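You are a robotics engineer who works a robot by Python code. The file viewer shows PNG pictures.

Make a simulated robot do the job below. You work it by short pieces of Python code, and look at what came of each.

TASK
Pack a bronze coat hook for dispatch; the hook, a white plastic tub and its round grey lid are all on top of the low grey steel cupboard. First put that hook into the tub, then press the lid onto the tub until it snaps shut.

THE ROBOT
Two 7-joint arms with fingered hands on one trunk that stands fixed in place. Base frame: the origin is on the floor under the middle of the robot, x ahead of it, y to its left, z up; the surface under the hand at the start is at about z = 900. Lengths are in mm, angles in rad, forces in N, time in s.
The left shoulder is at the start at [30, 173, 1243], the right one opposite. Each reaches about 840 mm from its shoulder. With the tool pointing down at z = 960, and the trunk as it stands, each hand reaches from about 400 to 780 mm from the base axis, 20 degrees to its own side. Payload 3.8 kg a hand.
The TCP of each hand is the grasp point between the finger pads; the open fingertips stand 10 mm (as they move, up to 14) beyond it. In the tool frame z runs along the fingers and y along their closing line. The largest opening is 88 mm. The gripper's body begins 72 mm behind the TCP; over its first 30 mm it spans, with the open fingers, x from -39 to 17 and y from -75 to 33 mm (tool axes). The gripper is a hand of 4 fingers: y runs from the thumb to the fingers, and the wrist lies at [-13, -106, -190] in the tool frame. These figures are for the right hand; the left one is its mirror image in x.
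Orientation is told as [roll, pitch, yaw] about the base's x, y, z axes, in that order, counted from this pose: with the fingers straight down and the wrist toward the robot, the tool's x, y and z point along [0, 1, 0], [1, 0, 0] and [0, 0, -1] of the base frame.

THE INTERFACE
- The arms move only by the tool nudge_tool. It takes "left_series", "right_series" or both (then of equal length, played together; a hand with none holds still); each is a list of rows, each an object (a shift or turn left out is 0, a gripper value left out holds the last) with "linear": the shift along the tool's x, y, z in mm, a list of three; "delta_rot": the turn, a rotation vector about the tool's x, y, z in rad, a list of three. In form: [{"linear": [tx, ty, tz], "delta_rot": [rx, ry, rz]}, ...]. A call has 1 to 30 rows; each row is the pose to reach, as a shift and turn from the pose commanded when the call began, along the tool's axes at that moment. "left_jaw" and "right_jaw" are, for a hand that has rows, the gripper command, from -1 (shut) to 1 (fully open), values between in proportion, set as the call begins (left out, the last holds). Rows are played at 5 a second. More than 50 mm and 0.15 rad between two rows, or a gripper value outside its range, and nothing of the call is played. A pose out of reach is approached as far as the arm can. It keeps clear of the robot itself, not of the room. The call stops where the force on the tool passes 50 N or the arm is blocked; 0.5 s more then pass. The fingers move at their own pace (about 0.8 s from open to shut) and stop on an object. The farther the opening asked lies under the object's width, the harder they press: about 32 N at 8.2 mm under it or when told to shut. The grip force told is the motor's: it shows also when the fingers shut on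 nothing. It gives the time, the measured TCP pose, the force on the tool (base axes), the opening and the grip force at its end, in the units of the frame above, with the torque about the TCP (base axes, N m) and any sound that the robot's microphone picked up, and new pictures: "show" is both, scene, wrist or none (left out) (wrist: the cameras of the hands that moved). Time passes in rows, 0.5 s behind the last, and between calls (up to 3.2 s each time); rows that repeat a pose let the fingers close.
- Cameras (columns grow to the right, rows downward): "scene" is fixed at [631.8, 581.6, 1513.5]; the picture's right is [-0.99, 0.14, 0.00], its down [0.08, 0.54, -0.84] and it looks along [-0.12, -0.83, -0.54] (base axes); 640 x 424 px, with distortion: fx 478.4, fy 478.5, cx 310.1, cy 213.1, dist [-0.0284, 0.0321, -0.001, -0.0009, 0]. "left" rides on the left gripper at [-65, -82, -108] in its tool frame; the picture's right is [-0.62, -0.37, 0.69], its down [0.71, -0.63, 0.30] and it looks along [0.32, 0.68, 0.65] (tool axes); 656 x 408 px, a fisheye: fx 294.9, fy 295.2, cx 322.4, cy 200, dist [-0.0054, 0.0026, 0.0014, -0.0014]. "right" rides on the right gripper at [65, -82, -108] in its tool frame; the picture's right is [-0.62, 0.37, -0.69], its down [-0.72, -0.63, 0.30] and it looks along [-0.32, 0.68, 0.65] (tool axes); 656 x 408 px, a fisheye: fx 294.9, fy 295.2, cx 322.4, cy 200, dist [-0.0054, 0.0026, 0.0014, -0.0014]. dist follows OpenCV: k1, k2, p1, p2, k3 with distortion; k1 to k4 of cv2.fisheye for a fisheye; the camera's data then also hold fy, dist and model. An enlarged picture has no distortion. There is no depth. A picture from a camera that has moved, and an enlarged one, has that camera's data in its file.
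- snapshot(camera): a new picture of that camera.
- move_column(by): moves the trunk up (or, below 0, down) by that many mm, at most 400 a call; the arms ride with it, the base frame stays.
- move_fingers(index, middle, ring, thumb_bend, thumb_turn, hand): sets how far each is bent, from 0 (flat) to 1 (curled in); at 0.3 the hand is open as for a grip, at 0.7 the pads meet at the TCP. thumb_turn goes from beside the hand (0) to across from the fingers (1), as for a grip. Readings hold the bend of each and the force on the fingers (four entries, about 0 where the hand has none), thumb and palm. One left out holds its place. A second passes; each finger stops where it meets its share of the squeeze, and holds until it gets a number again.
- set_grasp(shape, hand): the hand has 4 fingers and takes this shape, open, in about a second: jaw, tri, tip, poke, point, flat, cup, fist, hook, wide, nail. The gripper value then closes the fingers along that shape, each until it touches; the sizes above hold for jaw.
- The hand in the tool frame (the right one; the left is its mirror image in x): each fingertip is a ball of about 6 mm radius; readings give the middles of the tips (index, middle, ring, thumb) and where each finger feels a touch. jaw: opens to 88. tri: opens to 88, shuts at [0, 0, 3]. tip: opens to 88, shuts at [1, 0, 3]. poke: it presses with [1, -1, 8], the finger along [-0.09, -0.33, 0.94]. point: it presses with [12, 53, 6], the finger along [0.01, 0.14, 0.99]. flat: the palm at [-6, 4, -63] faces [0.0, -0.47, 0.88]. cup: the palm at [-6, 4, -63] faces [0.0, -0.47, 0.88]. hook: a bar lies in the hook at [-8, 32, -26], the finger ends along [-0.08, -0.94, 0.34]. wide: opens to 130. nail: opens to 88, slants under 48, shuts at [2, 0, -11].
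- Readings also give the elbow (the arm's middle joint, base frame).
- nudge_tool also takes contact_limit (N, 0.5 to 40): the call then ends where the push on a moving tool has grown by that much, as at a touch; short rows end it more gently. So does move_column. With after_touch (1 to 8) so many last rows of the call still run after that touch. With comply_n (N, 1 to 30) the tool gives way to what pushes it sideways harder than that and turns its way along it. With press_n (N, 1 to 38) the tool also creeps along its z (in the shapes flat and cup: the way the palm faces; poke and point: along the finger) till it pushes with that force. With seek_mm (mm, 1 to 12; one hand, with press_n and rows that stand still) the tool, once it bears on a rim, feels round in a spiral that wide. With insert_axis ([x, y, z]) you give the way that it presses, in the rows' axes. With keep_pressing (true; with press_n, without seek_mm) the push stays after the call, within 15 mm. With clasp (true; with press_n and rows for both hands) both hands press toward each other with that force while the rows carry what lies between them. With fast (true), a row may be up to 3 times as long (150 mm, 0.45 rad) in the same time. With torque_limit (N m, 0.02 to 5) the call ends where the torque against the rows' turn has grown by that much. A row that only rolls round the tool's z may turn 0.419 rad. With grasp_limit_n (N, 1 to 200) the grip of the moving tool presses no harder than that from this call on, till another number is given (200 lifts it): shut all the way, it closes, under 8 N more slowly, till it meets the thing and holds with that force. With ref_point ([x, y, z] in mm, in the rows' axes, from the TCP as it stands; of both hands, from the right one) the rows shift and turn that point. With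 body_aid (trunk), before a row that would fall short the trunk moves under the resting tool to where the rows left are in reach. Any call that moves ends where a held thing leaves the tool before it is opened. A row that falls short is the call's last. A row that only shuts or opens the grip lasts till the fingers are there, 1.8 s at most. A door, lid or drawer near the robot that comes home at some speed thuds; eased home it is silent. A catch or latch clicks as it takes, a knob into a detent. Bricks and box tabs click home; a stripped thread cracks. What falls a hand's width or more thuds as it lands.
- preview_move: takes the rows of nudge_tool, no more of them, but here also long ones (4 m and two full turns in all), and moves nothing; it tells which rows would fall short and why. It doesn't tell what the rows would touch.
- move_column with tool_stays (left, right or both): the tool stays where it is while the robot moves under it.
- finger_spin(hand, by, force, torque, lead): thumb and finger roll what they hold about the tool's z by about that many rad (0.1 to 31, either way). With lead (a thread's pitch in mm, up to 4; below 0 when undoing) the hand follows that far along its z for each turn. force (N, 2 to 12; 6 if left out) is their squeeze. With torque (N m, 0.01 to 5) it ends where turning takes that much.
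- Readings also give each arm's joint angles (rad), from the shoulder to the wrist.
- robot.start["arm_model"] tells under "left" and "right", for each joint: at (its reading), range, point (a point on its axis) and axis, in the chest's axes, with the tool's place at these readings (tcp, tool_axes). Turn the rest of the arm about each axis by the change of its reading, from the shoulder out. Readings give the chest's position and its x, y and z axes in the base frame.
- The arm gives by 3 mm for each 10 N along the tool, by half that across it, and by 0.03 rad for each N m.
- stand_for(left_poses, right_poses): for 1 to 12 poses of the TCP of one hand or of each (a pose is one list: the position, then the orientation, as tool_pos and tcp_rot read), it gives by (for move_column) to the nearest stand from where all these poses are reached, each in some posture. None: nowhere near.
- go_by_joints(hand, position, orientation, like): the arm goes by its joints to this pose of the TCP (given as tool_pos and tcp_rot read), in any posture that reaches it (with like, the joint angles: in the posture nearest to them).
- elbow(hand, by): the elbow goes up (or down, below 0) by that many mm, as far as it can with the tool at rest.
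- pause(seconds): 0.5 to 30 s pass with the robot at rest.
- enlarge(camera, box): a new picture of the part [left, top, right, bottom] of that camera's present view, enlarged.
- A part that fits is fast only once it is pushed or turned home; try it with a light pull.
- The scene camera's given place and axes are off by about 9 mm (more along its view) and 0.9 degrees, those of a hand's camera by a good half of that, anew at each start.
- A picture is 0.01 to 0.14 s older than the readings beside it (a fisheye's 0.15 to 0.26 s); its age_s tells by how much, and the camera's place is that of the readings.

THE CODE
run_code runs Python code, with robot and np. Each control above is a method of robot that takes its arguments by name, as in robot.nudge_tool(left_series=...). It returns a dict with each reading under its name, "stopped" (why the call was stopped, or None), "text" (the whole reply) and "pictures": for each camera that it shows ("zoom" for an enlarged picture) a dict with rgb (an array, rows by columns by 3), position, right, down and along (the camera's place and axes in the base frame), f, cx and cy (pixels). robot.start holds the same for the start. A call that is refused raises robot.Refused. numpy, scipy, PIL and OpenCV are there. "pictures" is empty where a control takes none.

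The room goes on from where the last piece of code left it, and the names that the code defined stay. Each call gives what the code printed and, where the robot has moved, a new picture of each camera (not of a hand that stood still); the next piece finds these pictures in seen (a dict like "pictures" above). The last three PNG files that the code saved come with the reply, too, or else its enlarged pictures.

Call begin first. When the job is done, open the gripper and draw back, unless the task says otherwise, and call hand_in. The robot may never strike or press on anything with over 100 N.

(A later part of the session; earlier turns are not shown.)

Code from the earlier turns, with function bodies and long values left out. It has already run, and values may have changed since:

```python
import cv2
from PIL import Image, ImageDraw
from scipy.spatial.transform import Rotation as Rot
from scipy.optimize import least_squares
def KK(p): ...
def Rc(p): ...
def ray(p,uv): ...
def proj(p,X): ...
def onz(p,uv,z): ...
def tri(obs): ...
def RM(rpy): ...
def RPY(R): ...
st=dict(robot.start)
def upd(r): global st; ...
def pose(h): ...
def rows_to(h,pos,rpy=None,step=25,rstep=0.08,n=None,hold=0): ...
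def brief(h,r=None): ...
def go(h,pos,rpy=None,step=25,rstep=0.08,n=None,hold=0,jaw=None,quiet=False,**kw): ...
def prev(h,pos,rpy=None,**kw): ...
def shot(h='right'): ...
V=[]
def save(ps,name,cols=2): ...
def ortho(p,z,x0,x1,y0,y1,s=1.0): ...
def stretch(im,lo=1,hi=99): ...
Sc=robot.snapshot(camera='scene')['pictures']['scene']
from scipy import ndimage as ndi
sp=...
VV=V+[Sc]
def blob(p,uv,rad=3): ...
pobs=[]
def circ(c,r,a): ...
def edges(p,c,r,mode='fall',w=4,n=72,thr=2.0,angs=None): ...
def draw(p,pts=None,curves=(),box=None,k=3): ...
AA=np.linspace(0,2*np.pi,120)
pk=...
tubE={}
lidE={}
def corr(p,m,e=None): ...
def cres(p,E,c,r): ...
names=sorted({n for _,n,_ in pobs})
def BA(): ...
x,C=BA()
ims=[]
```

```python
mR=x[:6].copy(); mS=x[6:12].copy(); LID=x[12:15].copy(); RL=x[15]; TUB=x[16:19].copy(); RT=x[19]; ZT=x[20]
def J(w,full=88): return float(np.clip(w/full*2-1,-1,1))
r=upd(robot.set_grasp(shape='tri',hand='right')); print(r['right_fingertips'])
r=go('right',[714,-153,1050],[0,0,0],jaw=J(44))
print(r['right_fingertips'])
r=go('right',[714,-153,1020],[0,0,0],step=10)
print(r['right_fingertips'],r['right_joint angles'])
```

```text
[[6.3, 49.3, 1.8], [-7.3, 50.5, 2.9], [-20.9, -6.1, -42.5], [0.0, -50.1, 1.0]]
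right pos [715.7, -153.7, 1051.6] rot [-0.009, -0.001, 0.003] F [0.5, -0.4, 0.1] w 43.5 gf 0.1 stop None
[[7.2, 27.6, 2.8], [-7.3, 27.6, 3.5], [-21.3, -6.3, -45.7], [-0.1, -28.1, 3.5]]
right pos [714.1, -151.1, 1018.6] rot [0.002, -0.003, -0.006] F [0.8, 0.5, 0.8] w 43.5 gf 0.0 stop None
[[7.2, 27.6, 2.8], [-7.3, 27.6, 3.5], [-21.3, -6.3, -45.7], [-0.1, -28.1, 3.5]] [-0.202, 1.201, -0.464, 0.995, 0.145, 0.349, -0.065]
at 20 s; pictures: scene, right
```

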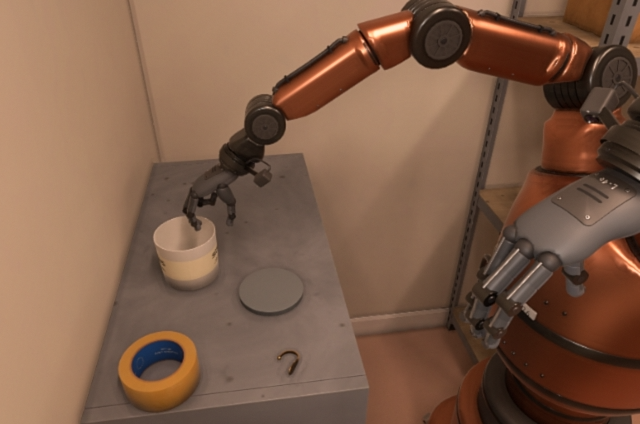

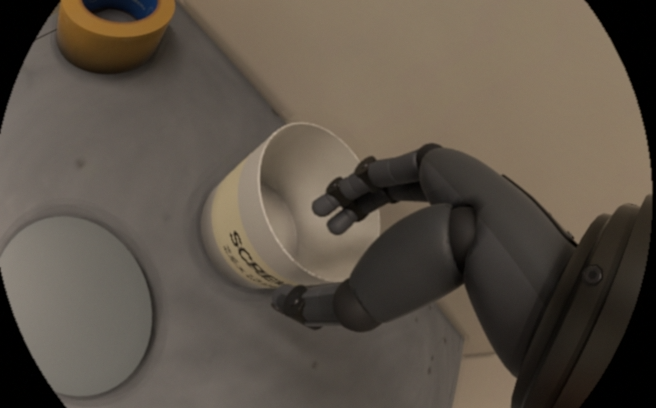

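```python
def rel(h,d=(0,0,0),rv=(0,0,0),n=None,step=10,hold=0,jaw=None,quiet=False,**kw):
    "shift d and turn rv in base axes, from the commanded pose"
    p,R=pose(h); dt=R.T@np.array(d,float); rt=R.T@np.array(rv,float)
    if n is None: n=int(max(1,np.ceil(np.linalg.norm(dt)/step),np.ceil(np.linalg.norm(rt)/0.08)))
    rows=[{'linear':(dt*i/n).tolist(),'delta_rot':(rt*i/n).tolist()} for i in range(1,n+1)]
    rows+=[rows[-1]]*hold
    a={h+'_series':rows}
    if jaw is not None: a[h+'_jaw']=jaw
    r=upd(robot.nudge_tool(**a,**kw))
    if not quiet: brief(h,r)
    return r
r=rel('right',[0,-2,-31],contact_limit=4)
r=rel('right',hold=7,jaw=-1,grasp_limit_n=7)
print(r['text'])
```

```text
right pos [713.5, -154.3, 989.0] rot [0.002, -0.003, -0.006] F [0.8, 0.7, -0.4] w 43.5 gf 0.0 stop None
right pos [713.4, -154.0, 988.9] rot [0.002, -0.003, -0.006] F [0.1, 0.8, -0.3] w 0.0 gf 7.0 stop None
clock: 26.2
left_tool_pos: [430.6, 339.4, 1250.4]
left_tcp_rot: [-0.002, -0.002, 0.198]
left_contact_force: [0.5, 0.6, 0.5]
left_mean force: [-0.08, 0.04, -0.06]
left_moment: [0.03, 0.04, 0.01]
left_width: 87.5
left_grasp_force: 0.0
left_shape: jaw
left_bend: [0.3, 0.3, 0.3, 0.3, 0.97]
left_finger forces: [0.1, 0.0, 0.0, 0.0, 0.0, 0.0]
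left_fingertips: [[-5.7, 49.1, 1.8], [8.3, 50.0, 3.0], [23.2, 51.0, 0.6], [0.0, -50.2, 0.8]]
left_joint angles: [-0.119, -0.061, -0.368, 2.035, -0.564, 0.469, 0.241]
left_elbow: [44.2, 294.0, 1541.6]
right_tool_pos: [713.4, -154.0, 988.9]
right_tcp_rot: [0.002, -0.003, -0.006]
right_contact_force: [0.1, 0.8, -0.3]
right_mean force: [0.05, 0.01, 0.05]
right_moment: [-0.04, 0.0, 0.03]
right_width: 0.0
right_grasp_force: 7.0
right_shape: tri
right_bend: [0.7, 0.71, 1.0, 0.69, 1.0]
right_finger forces: [3.8, 3.4, 0.0, 0.1, 7.0, 0.0]
right_fingertips: [[8.5, 3.7, 4.0], [-7.7, 3.8, 3.1], [-20.8, -3.6, -55.1], [-0.6, -8.2, 3.0]]
right_touch: [[7.6, -1.1, 3.4], [-9.5, -0.9, 4.3], -, [-0.2, -3.5, 2.9]]
right_joint angles: [-0.168, 1.255, -0.445, 0.976, 0.145, 0.304, -0.075]
right_elbow: [344.1, -161.3, 1322.4]
right joints allow a turn about the tool's z of: [0.873, -0.698]
trunk travel left (down, up): [-250.0, 340.0]
chest position: [0.3, -0.1, 1243.5]
chest axes: [[1.0, 0.0, -0.0003], [0.0, 1.0, -0.0001], [0.0003, 0.0001, 1.0]]
at 26 s; pictures: scene, right
```

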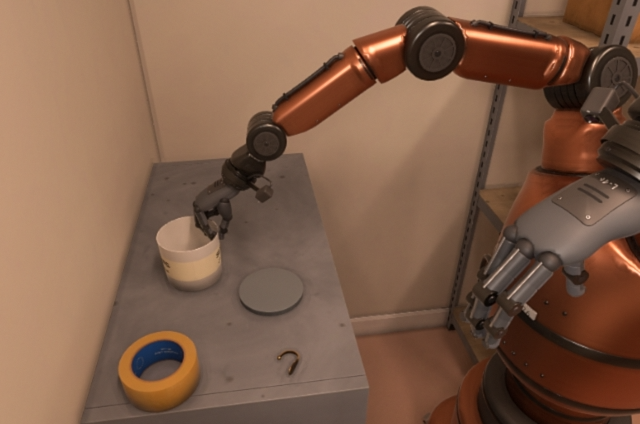

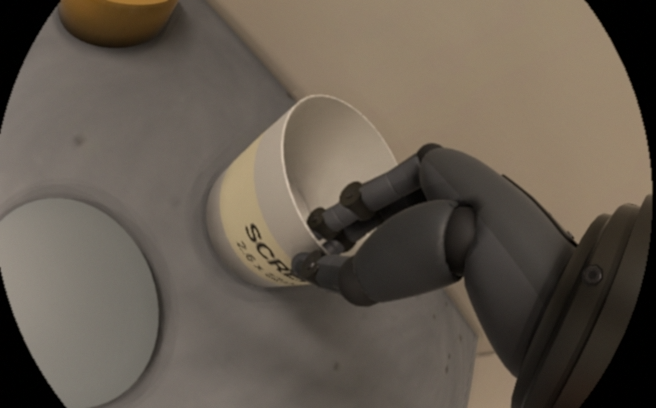

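```python
r=rel('right',[0,0,4],n=2)
r=rel('right',[-38,-2,0],n=10)
r=rel('right',[0,0,-4],n=3,contact_limit=3)
print(r['right_finger forces'])
r=rel('right',hold=5,jaw=J(40))
r=rel('right',[0,0,60],step=15)
```

```text
right pos [714.9, -155.7, 992.8] rot [0.002, -0.003, -0.006] F [0.1, 0.4, 0.6] w 0.0 gf 6.3 stop None
right pos [676.3, -157.6, 992.9] rot [0.002, -0.003, -0.006] F [-0.2, -0.8, -0.3] w 0.0 gf 7.4 stop None
right pos [677.1, -157.4, 989.8] rot [0.002, -0.003, -0.006] F [0.4, 0.6, 1.6] w 0.0 gf 6.8 stop None
[4.1, 3.3, 0.1, 0.1, 7.0, 0.0]
right pos [677.3, -157.4, 989.4] rot [0.002, -0.003, -0.006] F [0.3, 0.5, 0.2] w 40.0 gf 0.0 stop None
right pos [675.9, -157.2, 1047.8] rot [0.002, -0.003, -0.006] F [-0.1, 0.2, 0.1] w 40.0 gf 0.1 stop None
at 34 s; pictures: scene, right
```

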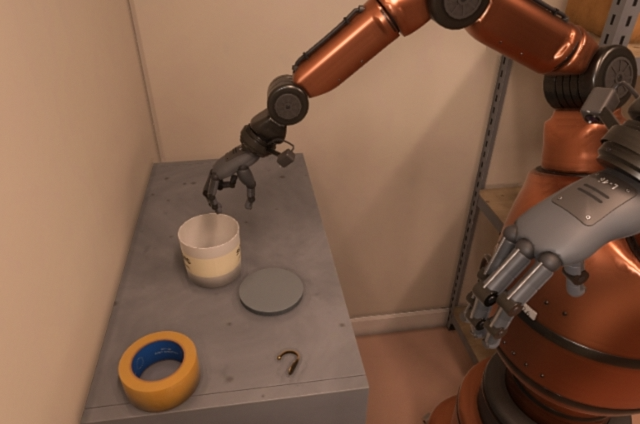

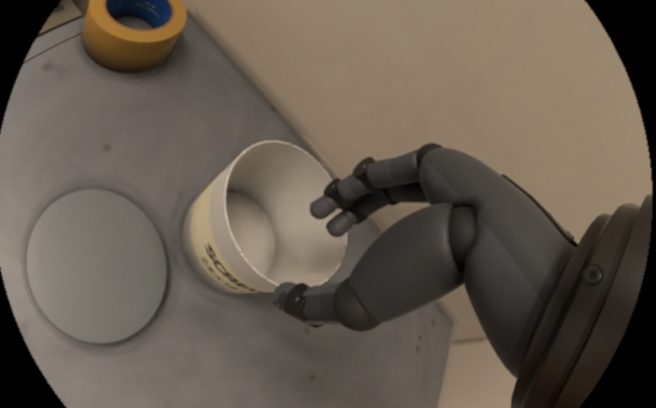

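```python
W=[shot()]
r=upd(robot.set_grasp(shape='nail',hand='right')); print(r['right_fingertips'])
r=go('right',[590,40,1040],[0,0,0.2])
r=go('right',[580,70,970],[0,0,0.2],jaw=J(40))
H=[shot()]
print(st['right_fingertips'])
p=corr(H[0],mR)
im=ortho(p,905,560,650,50,140,s=6)
zs=robot.enlarge(camera='scene',box=[240,325,346,395])['pictures']['zoom']
save([im,zs['rgb']],'o.png')
```

```text
[[1.4, 49.6, 2.1], [-8.0, -3.0, -35.4], [-20.4, -6.2, -46.8], [-0.2, -49.5, 1.8]]
right pos [586.7, 41.2, 1044.1] rot [0.0, 0.002, 0.201] F [0.4, -0.2, -0.7] w 88.1 gf 0.1 stop None
right pos [580.6, 69.6, 966.4] rot [0.0, 0.002, 0.201] F [-0.6, 0.2, -0.8] w 42.6 gf 0.0 stop None
[[0.2, 25.8, -11.2], [-7.2, -2.8, -40.2], [-21.2, -6.5, -46.8], [0.5, -26.5, -11.2]]
at 41 s; pictures: scene, right, o.png
```

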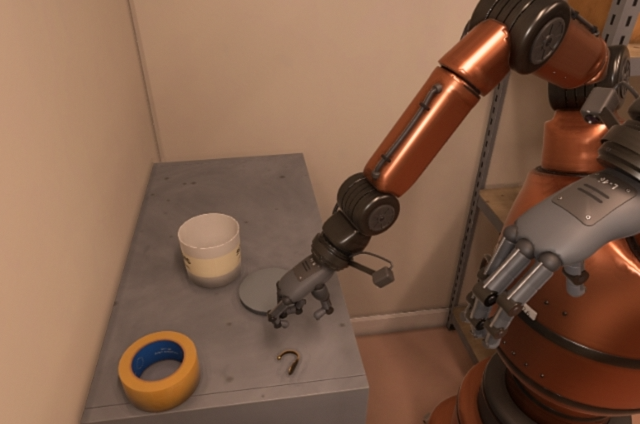

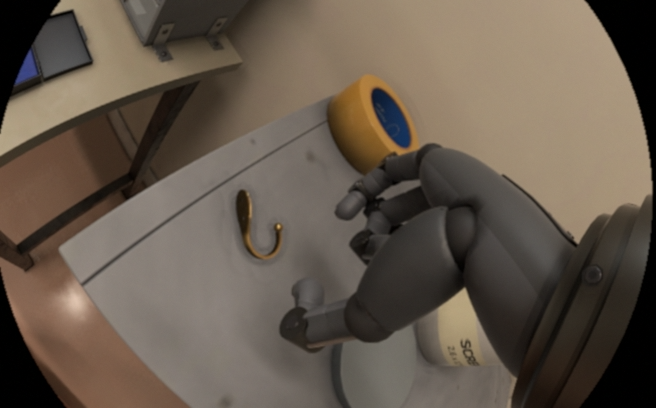

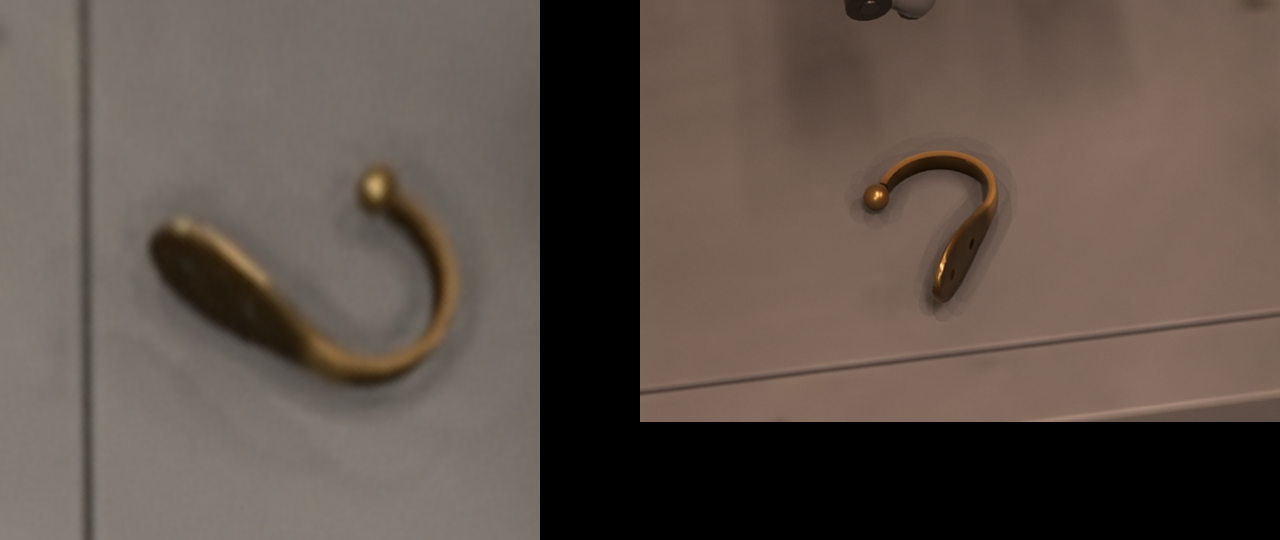

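```python
zsC=corr(zs,mS)
p=corr(H[0],mR)
def o2uv(p,c,r_,z=905,x1=650,y1=140,s=6): return proj(p,[x1-r_/s,y1-c/s,z])[0]
print('ball',tri([(p,o2uv(p,377,187)),(zsC,(876-640,197))]))
print('plate tip',tri([(p,o2uv(p,158,235)),(zsC,(940-640,293))]))
print('hole1',tri([(p,o2uv(p,187,268)),(zsC,(952-640,274))]))
print('hole2',tri([(p,o2uv(p,250,312)),(zsC,(972-640,244))]))
prev('right',[598,100,910],[0,0,-0.59])
prev('right',[598,100,960],[0,0,-0.59])
```

```text
ball (array([617.288,  78.085, 905.909]), array([0.903, 0.903]))
plate tip (array([604.225, 114.792, 911.805]), array([1.699, 1.699]))
hole1 (array([600.119, 109.661, 911.185]), array([0.942, 0.942]))
hole2 (array([594.011,  99.528, 909.528]), array([1.107, 1.107]))
every row is in reach
right fingertips at the last pose, as now bent (base frame): [[622.0, 85.0, 923.0], [594.0, 95.0, 952.0], [583.0, 85.0, 958.0], [578.0, 113.0, 923.0]]
every row is in reach
right fingertips at the last pose, as now bent (base frame): [[622.0, 85.0, 973.0], [593.0, 95.0, 1002.0], [583.0, 85.0, 1008.0], [578.0, 113.0, 973.0]]
at 41 s; pictures: scene
```

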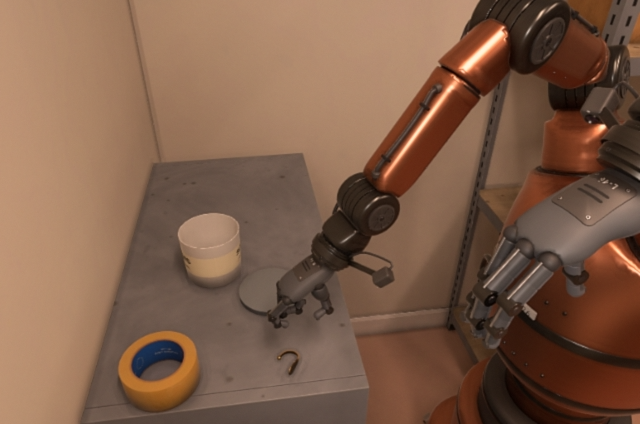

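```python
r=upd(robot.set_grasp(shape='tri',hand='right'))
r=go('right',[596.5,103.5,945],[0,0,-0.54],jaw=J(22))
H.append(shot()); brief('right'); print(st['right_fingertips'],st['right_joint angles'])
def tipsW(h='right'):
    p,R=pose(h); return p+np.array(st[h+'_fingertips'])@R.T
print(tipsW())
p=corr(H[-1],mR)
T=tipsW(); T2=T.copy(); T2[:,2]=909.5
pts=np.r_[proj(p,T),proj(p,T2[[0,1,3]]),proj(p,[[600.1,109.7,911],[594,99.5,909.5],[617.3,78,906]])]
save([draw(p,pts,box=(200,160,400,360),k=4)],'o.png',1)
```

```text
right pos [598.4, 102.7, 947.8] rot [0.006, -0.003, -0.537] F [0.3, 1.1, -0.3] w 23.3 gf 0.0 stop None
right pos [598.4, 102.6, 948.0] rot [0.006, -0.001, -0.536] F [0.8, -0.1, 0.1] w 23.3 gf 0.1 stop None
[[7.0, 17.5, 3.2], [-7.8, 16.3, 3.5], [-21.2, -6.5, -46.8], [0.4, -17.7, 2.1]] [-0.993, 1.792, -1.196, 1.011, 0.586, 0.688, 1.021]
[[617.033  99.696 944.86 ]
 [608.444  87.586 944.47 ]
 [581.801  87.475 994.665]
 [583.395 111.993 945.885]]
at 45 s; pictures: scene, right, o.png
```

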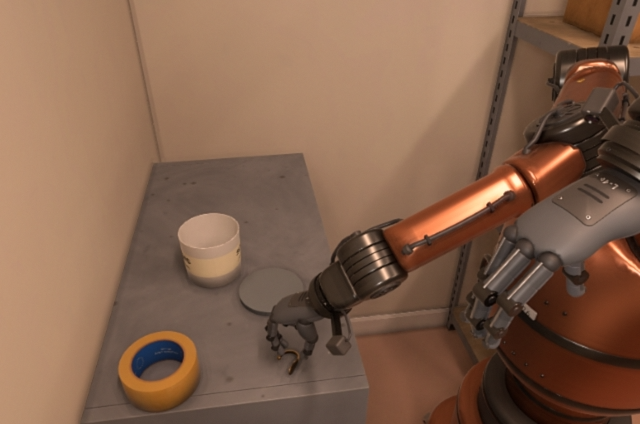

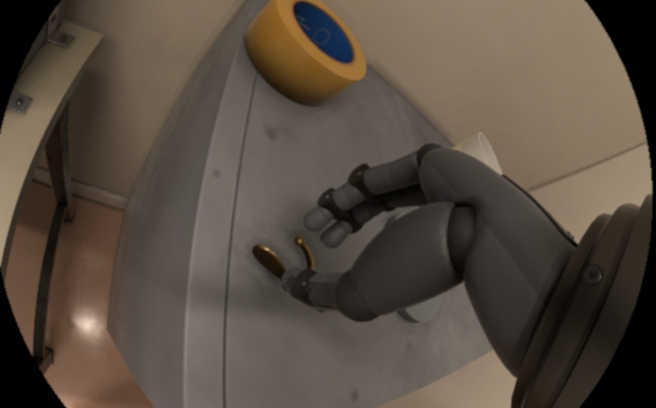

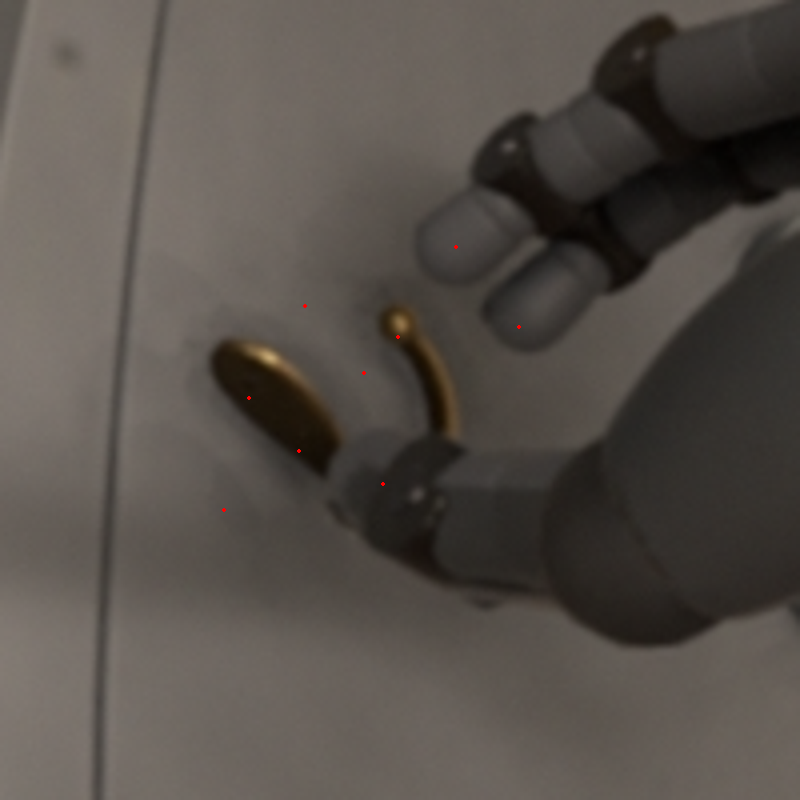

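```python
r=rel('right',[-1.5,1.5,-26],step=10)
r=rel('right',[0,0,-16],n=16,contact_limit=2.5)
print(r['right_finger forces'],r.get('right_touch'));print(tipsW())
```

```text
right pos [595.6, 103.5, 921.5] rot [0.008, -0.001, -0.539] F [0.0, 0.9, 0.4] w 23.3 gf 0.0 stop None
right pos [597.8, 103.5, 910.9] rot [0.008, 0.001, -0.535] F [-0.5, 0.6, 1.4] w 23.0 gf 0.0 stop stopped in row 15 (right hand): the force on the tool changed by as much as was asked; the commanded pose now lies on the row's line, as far along as the tool got
[0.0, 0.0, 0.1, 0.1, 1.2, 0.0] [None, None, None, [2.9, -21.0, 9.2]]
[[616.434 100.623 907.739]
 [607.857  88.506 907.321]
 [581.249  88.231 957.535]
 [582.784 112.884 908.821]]
at 50 s; pictures: scene, right
```

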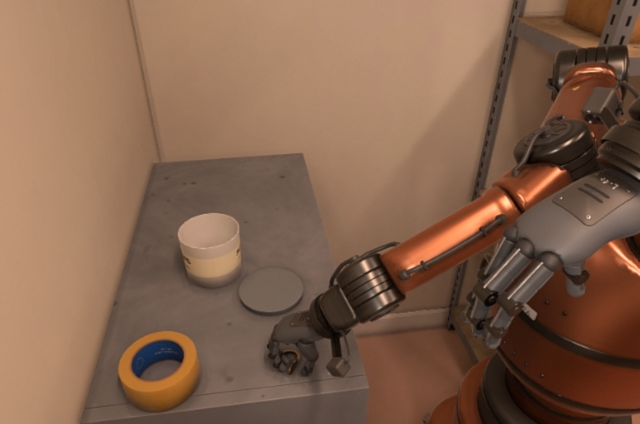

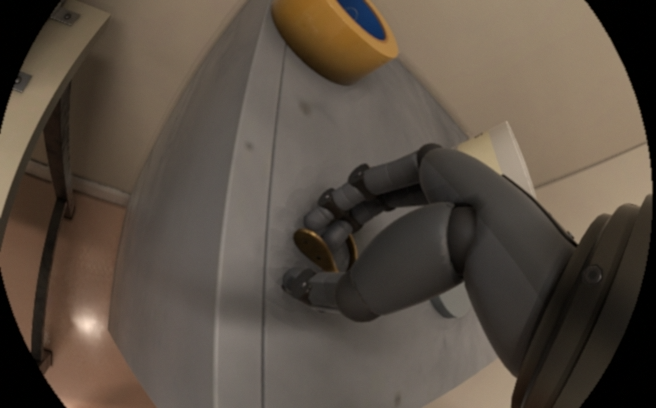

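```python
r=rel('right',[0,0,2],n=1)
r=rel('right',hold=5,jaw=-1,grasp_limit_n=10)
print(r['right_finger forces'],r.get('right_touch'),r['right_fingertips'])
r=rel('right',[0,0,40],step=8)
print(r['right_finger forces'],r.get('right_touch'),r['right_fingertips'])
zs=robot.enlarge(camera='scene',box=[240,300,346,390])['pictures']['zoom']
```

```text
right pos [597.2, 104.5, 911.3] rot [0.008, -0.001, -0.535] F [0.4, 0.1, -0.6] w 22.5 gf 0.1 stop None
right pos [597.4, 104.0, 911.6] rot [0.008, -0.001, -0.535] F [-0.5, -0.1, -0.8] w 0.0 gf 9.7 stop None
[6.0, 4.0, 0.1, 0.0, 10.0, 0.0] [[6.6, -2.3, 3.2], [-7.9, 1.5, 3.3], None, [-0.4, -2.9, 2.7]] [[8.3, 2.7, 3.1], [-7.7, 6.8, 2.7], [-20.9, -6.0, -51.9], [-0.1, -7.6, 3.4]]
right pos [598.7, 104.4, 952.0] rot [0.008, -0.001, -0.535] F [-0.6, 0.6, -0.4] w 0.0 gf 9.8 stop None
[5.9, 3.7, 0.1, 0.1, 9.6, 0.0] [[7.1, -2.3, 3.5], [-7.8, 2.0, 2.6], None, [1.4, -2.7, 3.2]] [[8.3, 2.7, 3.1], [-8.3, 5.4, 3.3], [-20.6, -3.9, -55.2], [0.4, -6.2, 2.1]]
at 54 s; pictures: scene, right, 079_zoom.png
```

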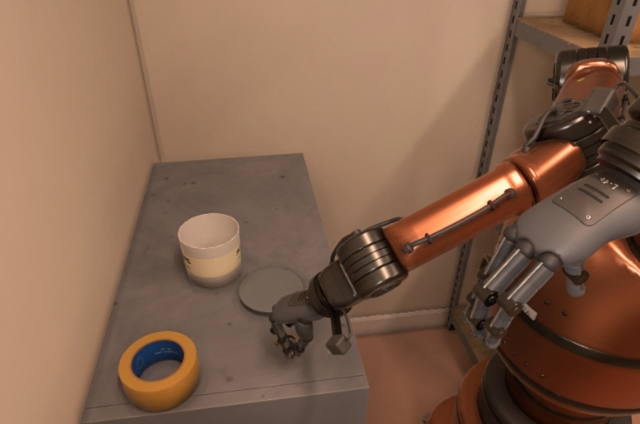

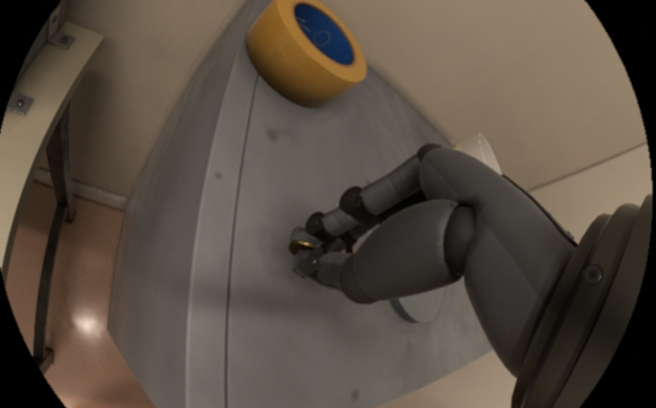

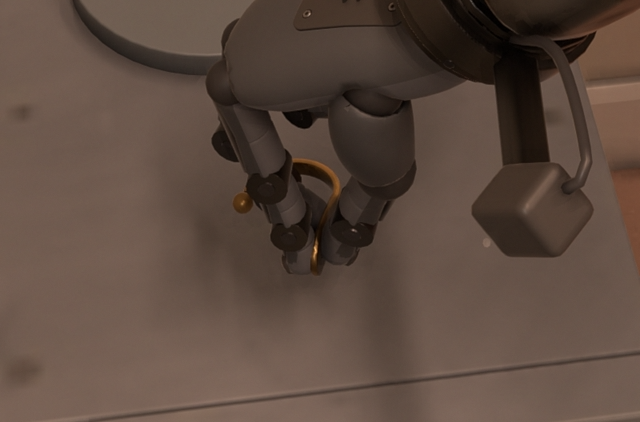

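```python
def ridge(p,c,r,w=3,n=90,thr=0.6,dark=70):
    g0=p['rgb'].astype(float).mean(2); g=ndi.gaussian_filter(g0,0.5)
    a=np.linspace(0,2*np.pi,n,endpoint=False)
    u=proj(p,circ(c,r,a)); t=proj(p,circ(c,r,a+0.01))-u; t/=np.linalg.norm(t,axis=1)[:,None]
    nr=np.c_[t[:,1],-t[:,0]]; s=np.arange(-w-2,w+2.01,0.1);out=[]
    for i in range(n):
        if not(8<u[i,0]<g.shape[1]-8 and 8<u[i,1]<g.shape[0]-8): continue
        pr=np.mean([ndi.map_coordinates(g,[u[i,1]+s*nr[i,1]+e*t[i,1],u[i,0]+s*nr[i,0]+e*t[i,0]],order=1) for e in(-1,0,1)],0)
        pr=ndi.gaussian_filter1d(pr,3)
        if pr.min()<dark: continue
        d=pr[20:-20]-np.maximum(pr[:-40],pr[40:]); j=d.argmax()
        if d[j]>thr and 0<j<len(d)-1: out.append(u[i]+s[j+20]*nr[i])
    return np.array(out)
def fitxy(obs,c,r,free=(0,1)):
    q=np.r_[c,r].astype(float)
    def f(v):
        qq=q.copy();qq[list(free)]=v
        return np.concatenate([cres(p,E,qq[:3],qq[3]) for p,E in obs if len(E)>1])/0.4
    s=least_squares(f,q[list(free)],loss='soft_l1');q[list(free)]=s.x
    return q,np.median(abs(s.fun))*0.4
Sc2=corr(robot.snapshot(camera='scene')['pictures']['scene'],mS)
pw=corr(W[0],mR)
c0=onz(Sc2,(209,231),TUB[2]); print(c0)
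E=np.array([(265,141),(226,200),(250,268),(300,147),(240,155),(346,240)])
q,_=fitxy([(pw,E)],c0,RT);print(q)
for p in (pw,Sc2):
    E=ridge(p,q[:3],RT); print(len(E),fitxy([(p,E)],q[:3],RT),fitxy([(p,E)],q[:3],RT,(0,1,3)))
E1=ridge(pw,q[:3],RT);q,_=fitxy([(pw,E1)],q[:3],RT); TUB2=q[:3]
save([draw(pw,E1,[proj(pw,circ(TUB2,RT,AA))],box=(180,120,380,320)),draw(Sc2,None,[proj(Sc2,circ(TUB2,RT,AA))],box=(160,190,260,290),k=6)],'o.png')
r=go('right',[610,80,1045],[0,0,-0.3])
r=go('right',[TUB2[0]+2,TUB2[1]+7,1045],[0,0,0])
print(r['right_finger forces'])
```

```text
[ 724.651 -150.239 1002.396]
[ 724.776 -158.277 1002.396   55.748]
57 (array([ 725.25 , -158.406, 1002.396,   55.748]), np.float64(0.8365598285429231)) (array([ 725.051, -157.046, 1002.396,   54.451]), np.float64(0.2527710343887265))
75 (array([ 725.888, -153.11 , 1002.396,   55.748]), np.float64(0.7907373771595405)) (array([ 725.071, -152.552, 1002.396,   53.739]), np.float64(0.15982193371184414))
right pos [610.7, 80.0, 1042.8] rot [0.0, 0.003, -0.31] F [0.3, -0.1, -0.6] w 0.0 gf 9.7 stop None
right pos [725.5, -151.1, 1046.6] rot [-0.005, -0.001, 0.006] F [0.6, 1.1, -0.5] w 0.0 gf 10.2 stop None
[6.5, 3.7, 0.0, 0.0, 10.0, 0.0]
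at 58 s; pictures: scene, right, o.png
```

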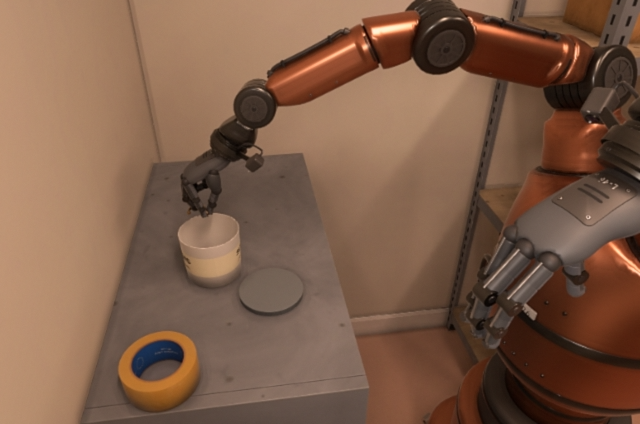

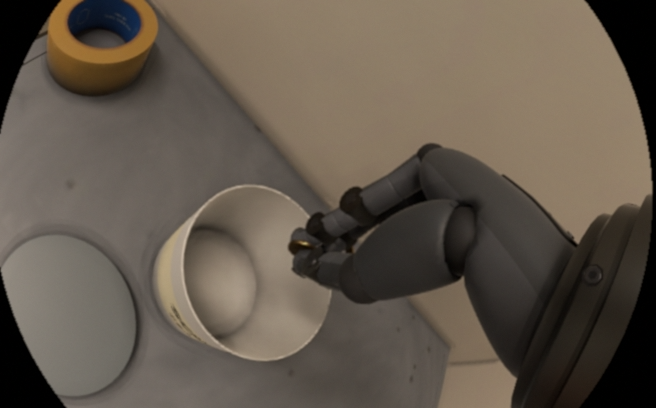

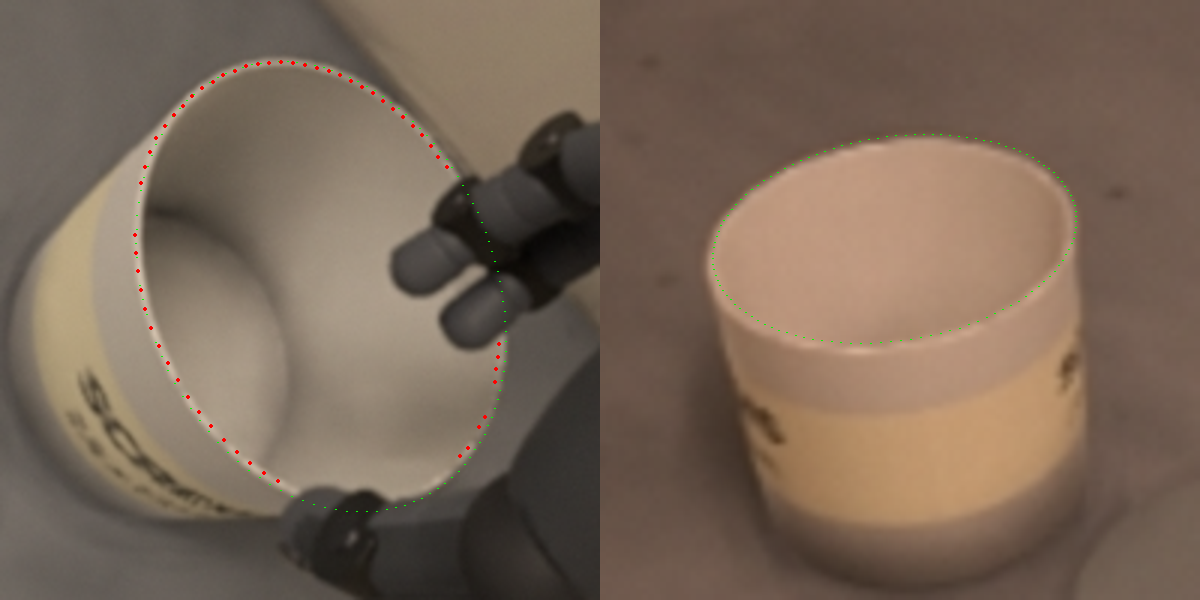

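```python
W.append(shot())
r=rel('right',[1,1,-85],step=10,contact_limit=3)
print(r['right_finger forces'],r['right_touch'])
zs=robot.enlarge(camera='scene',box=[140,160,290,300])['pictures']['zoom']
```

```text
right pos [728.2, -149.7, 962.6] rot [-0.003, -0.001, 0.004] F [-0.5, -0.1, 0.4] w 0.0 gf 9.6 stop None
[6.5, 3.8, 0.0, 0.0, 10.1, 0.0] [[7.0, -2.2, 2.5], [-9.5, 0.8, 2.0], None, [1.0, -3.3, 3.5]]
at 63 s; pictures: scene, right, 089_zoom.png
```

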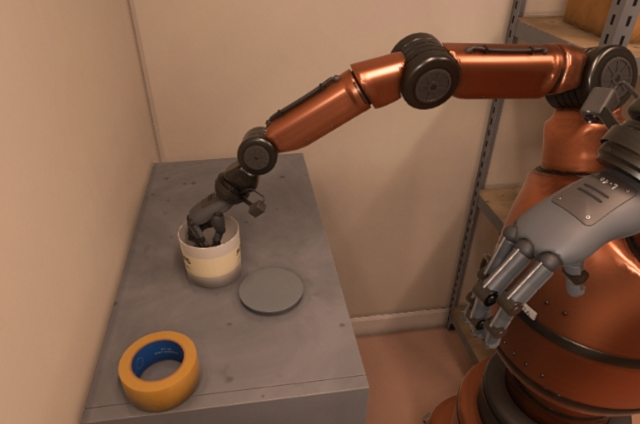

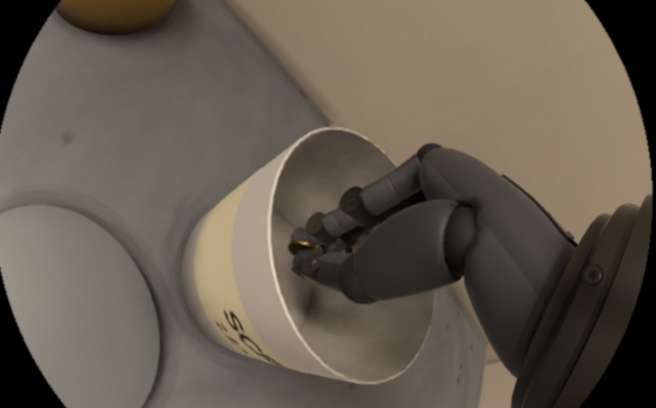

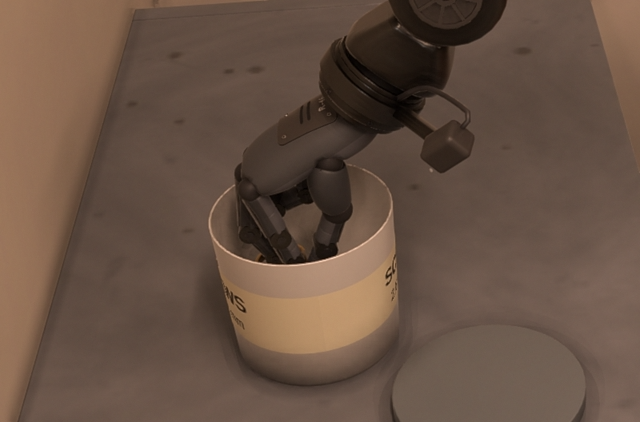

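```python
r=rel('right',[0,0,-33],step=5,contact_limit=2)
print(r['right_finger forces'],r['right_touch'])
zs=robot.enlarge(camera='scene',box=[140,160,290,300])['pictures']['zoom']
```

```text
right pos [728.1, -149.0, 928.6] rot [-0.005, -0.001, 0.004] F [-0.3, 0.5, 0.0] w 0.0 gf 9.7 stop None
[6.5, 3.8, 0.0, 0.0, 10.2, 0.1] [[6.8, -2.3, 2.1], [-8.5, 1.3, 1.6], None, [2.3, -2.9, 2.4]]
at 65 s; pictures: scene, right, 092_zoom.png
```

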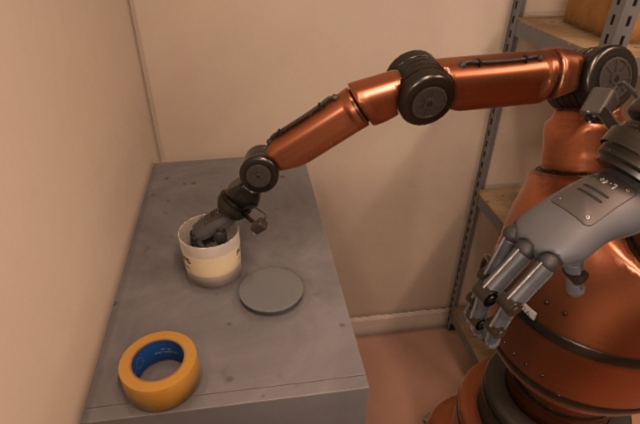

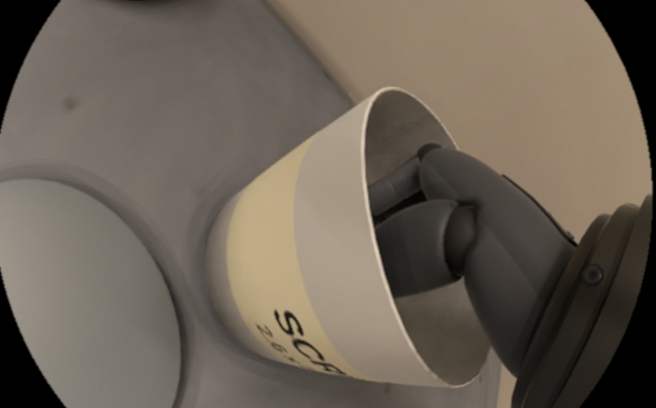

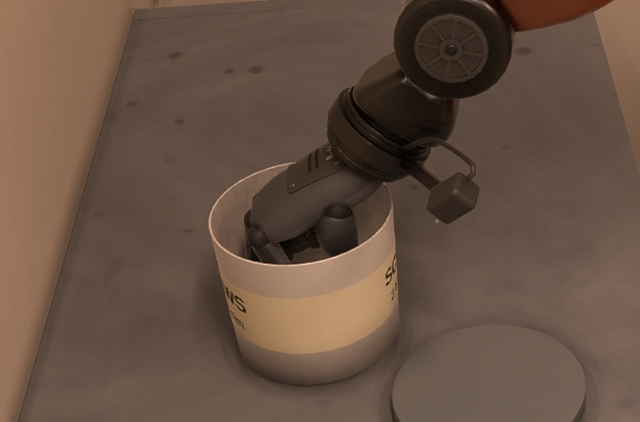

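```python
r=rel('right',[2,0,-8],step=2,contact_limit=2)
r=rel('right',hold=5,jaw=J(18))
print(r['right_finger forces'],r.get('right_touch'),[l for l in r['text'].split('\n') if 'sound' in l.lower() or 'heard' in l.lower()])
r=rel('right',[-2,0,125],step=10)
W.append(shot())
```

```text
right pos [728.2, -150.4, 922.5] rot [-0.003, -0.001, 0.004] F [0.2, 0.0, -0.6] w 0.0 gf 10.2 stop None
right pos [728.3, -150.3, 922.7] rot [-0.003, -0.001, 0.004] F [0.3, -0.1, 0.0] w 18.0 gf 0.0 stop None
[0.0, 0.0, 0.0, 0.1, 0.0, 0.0] None []
right pos [727.3, -149.3, 1045.7] rot [-0.003, -0.001, 0.004] F [0.4, 0.9, 0.2] w 18.0 gf 0.1 stop None
at 72 s; pictures: scene, right
```

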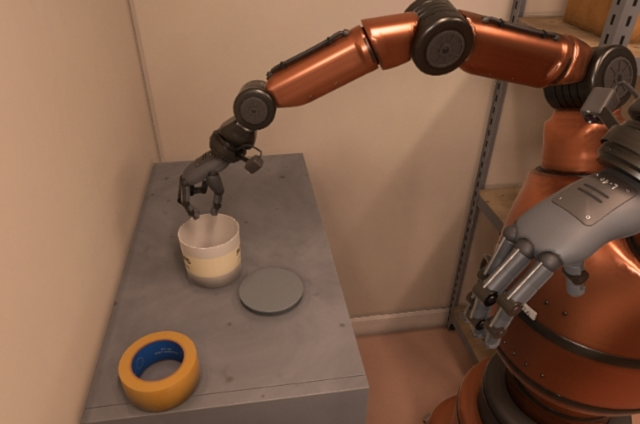

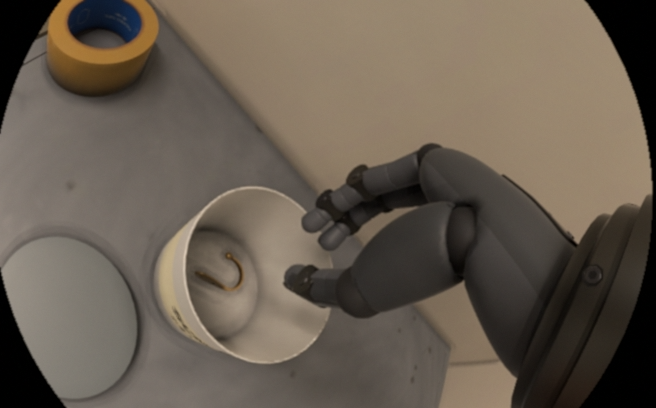

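```python
r=go('right',[690,-190,1040],[0,0,-0.3]); W.append(shot())
r=go('right',[700,-170,1030],[0,0,0.4]); W.append(shot())
r=go('right',[619,-78,1040],[0,0,0.3])
r=upd(robot.set_grasp(shape='wide',hand='right')); print(r['right_fingertips'],r['right_width'],r['right_bend'])
r=go('right',[619,-78,960],[0,0,0.3]); print(r['right_fingertips'],r['right_width'])
Lv=[shot()]
save(W[-2:],'o.png')
```

```text
right pos [690.6, -192.1, 1042.0] rot [0.001, -0.003, -0.298] F [0.1, -0.1, 0.9] w 18.0 gf 0.1 stop None
right pos [698.9, -168.8, 1028.9] rot [0.001, 0.0, 0.402] F [-0.7, -0.2, -1.2] w 18.0 gf 0.1 stop None
right pos [618.6, -78.9, 1041.7] rot [0.002, 0.001, 0.297] F [-0.3, 0.3, 0.1] w 18.0 gf 0.1 stop None
[[5.0, 68.8, -10.9], [-9.3, 69.4, -10.5], [-24.8, 66.4, -11.7], [-0.6, -69.6, -11.2]] 127.8 [0.15, 0.17, 0.16, 0.0, 1.0]
right pos [617.0, -77.6, 958.7] rot [0.0, 0.001, 0.295] F [0.1, 0.6, 0.2] w 130.1 gf 0.1 stop None
[[4.7, 69.3, -11.2], [-9.0, 71.1, -10.7], [-24.1, 72.1, -13.8], [0.6, -71.3, -13.6]] 130.1
at 83 s; pictures: scene, right, o.png
```

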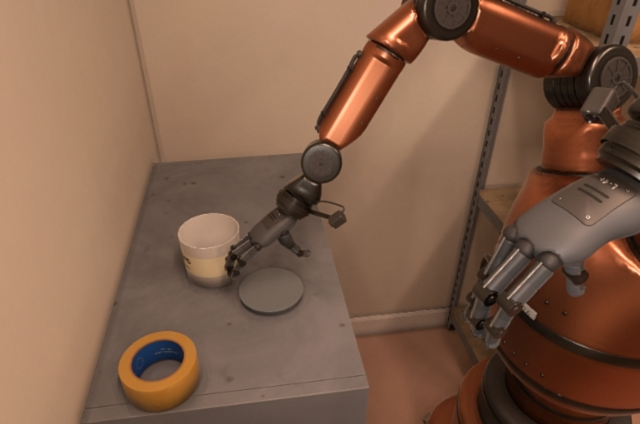

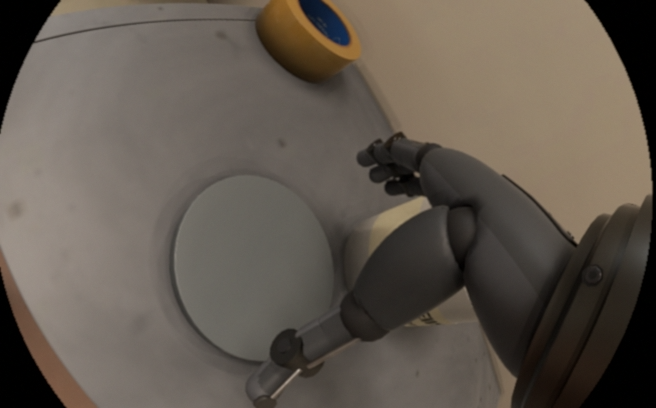

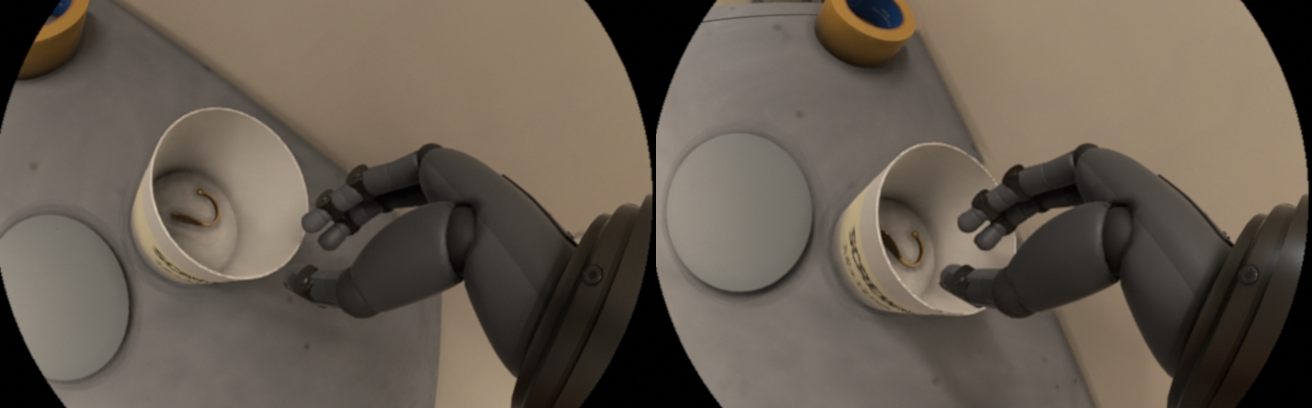

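```python
Sraw=robot.snapshot(camera='scene')['pictures']['scene']
ALL=V+W+Lv+H+[Sc]
nV=len(V)
SP={n:np.array([x[21+2*i],x[22+2*i],x[20]]) for i,n in enumerate(names)}
def handmask_ok(p,E,dark=62):
    g=ndi.minimum_filter(p['rgb'].mean(2),7)
    return E
def gather(mR,LID,RL,TUB2,RT2):
    po=[];le={};te={}
    for k,p in enumerate(ALL):
        pc=corr(p,mR if p['model']=='fisheye' else mS)
        for n,X in SP.items():
            uv0=proj(pc,X)[0]
            if not(12<uv0[0]<p['rgb'].shape[1]-12 and 12<uv0[1]<p['rgb'].shape[0]-12): continue
            uv,s=blob(p,uv0)
            patch=p['rgb'][int(uv[1])-7:int(uv[1])+8,int(uv[0])-7:int(uv[0])+8].mean(2)
            if np.linalg.norm(uv-uv0)<2.5 and s>2.5 and patch.std()<7 and patch.mean()>65: po.append((k,n,uv))
        E=edges(pc,LID,RL,'fall',w=3,thr=2.5)
        if len(E)>25:
            rs=cres(pc,E,LID,RL); E=E[abs(rs)<2]
            if len(E)>25 and not any(p is h for h in H): le[k]=E
        if any(p is w for w in W):
            te[k]=ridge(pc,TUB2,RT2)
    return po,le,te
def BA2(po,le,te,x0=None):
    nv=len(ALL)
    if x0 is None: x0=np.r_[mR,mS,LID,RL,[725,-157,1002,54.5],901,np.concatenate([SP[n][:2] for n in names]),np.zeros(6*nv)]
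    def cams(x):
        e=x[-6*nv:].reshape(nv,6)
        return [corr(p,x[:6],e[k]) if p.get('model')=='fisheye' else corr(p,x[6:12]) for k,p in enumerate(ALL)]
    def f(x):
        C=cams(x);o=[[(x[20]-901.5)/1],x[:3]/3.5,x[3:6]/0.006,x[6:9]/6,x[9:12]/0.01,(x[-6*nv:].reshape(nv,6)/[.7,.7,.7,.002,.002,.002]).ravel()]
        for k,n,uv in po:
            i=names.index(n);o.append((proj(C[k],[x[21+2*i],x[22+2*i],x[20]])[0]-uv)/0.5)
        for k,E in le.items(): o.append(cres(C[k],E,x[12:15],x[15])/0.8)
        for k,E in te.items(): o.append(cres(C[k],E,x[16:19],x[19])/0.8)
        return np.concatenate(o)
    s=least_squares(f,x0,loss='soft_l1',x_scale='jac',max_nfev=25);x=s.x
    sd=np.sqrt(np.diag(np.linalg.inv(s.jac.T@s.jac)))
    print('cost',s.cost,len(s.fun));print('mount',x[:6],sd[:6]);print('scene',x[6:12]);print('lid',x[12:16],sd[12:16]);print('tub',x[16:20],sd[16:20]);print('z',x[20],sd[20])
    print(x[-6*nv:].reshape(nv,6)[:,:3].T)
    return x,cams(x)
po,le,te=gather(mR,LID,RL,[725,-157,1002.4],54.5)
print(len(po),{k:len(v) for k,v in le.items()},{k:len(v) for k,v in te.items()})
x2,C2=BA2(po,le,te)
ims=[]
for k,E in te.items():
    c=proj(C2[k],x2[16:19])[0]
    ims.append(draw(C2[k],E,[proj(C2[k],circ(x2[16:19],x2[19],AA))],box=(c[0]-110,c[1]-110,c[0]+110,c[1]+110),k=2))
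k=len(V)+len(W);c=proj(C2[k],x2[12:15])[0]
ims.append(draw(C2[k],le.get(k),[proj(C2[k],circ(x2[12:15],x2[15],AA))],box=(c[0]-110,c[1]-110,c[0]+110,c[1]+110),k=2))
save(ims,'o.png',3)
```

```text
39 {0: 72, 1: 72, 2: 72, 3: 63, 4: 72, 5: 32, 6: 51, 7: 36, 8: 49, 9: 70, 10: 51, 13: 72} {5: 65, 6: 59, 7: 66, 8: 46, 9: 50}
cost 60.998395145282934 1173
mount [ 0.875  1.458  2.438 -0.006 -0.004  0.003] [1.146 1.096 1.135 0.003 0.002 0.002]
scene [-2.517 -1.398 -5.872 -0.012 -0.006  0.002]
lid [619.671 -78.785 912.024  59.245] [1.047 0.998 1.02  0.192]
tub [ 725.594 -156.283 1001.816   54.786] [1.206 1.121 1.219 0.303]
z 901.4964111022816 0.9675751666712662
[[-0.237 -0.066  0.098  0.955 -0.055 -1.235  0.321 -0.289  0.214  0.277
  -0.2   -0.039 -0.    -0.   ]
 [-0.12   0.068  0.025 -0.798  0.046  1.697 -0.133  0.525 -0.386  0.584
  -1.044  0.008 -0.     0.   ]
 [ 0.52  -0.251  0.584  0.28  -0.397  0.847 -0.109 -0.965 -0.274  0.25
  -0.433 -0.067  0.     0.   ]]
at 83 s; pictures: o.png
```

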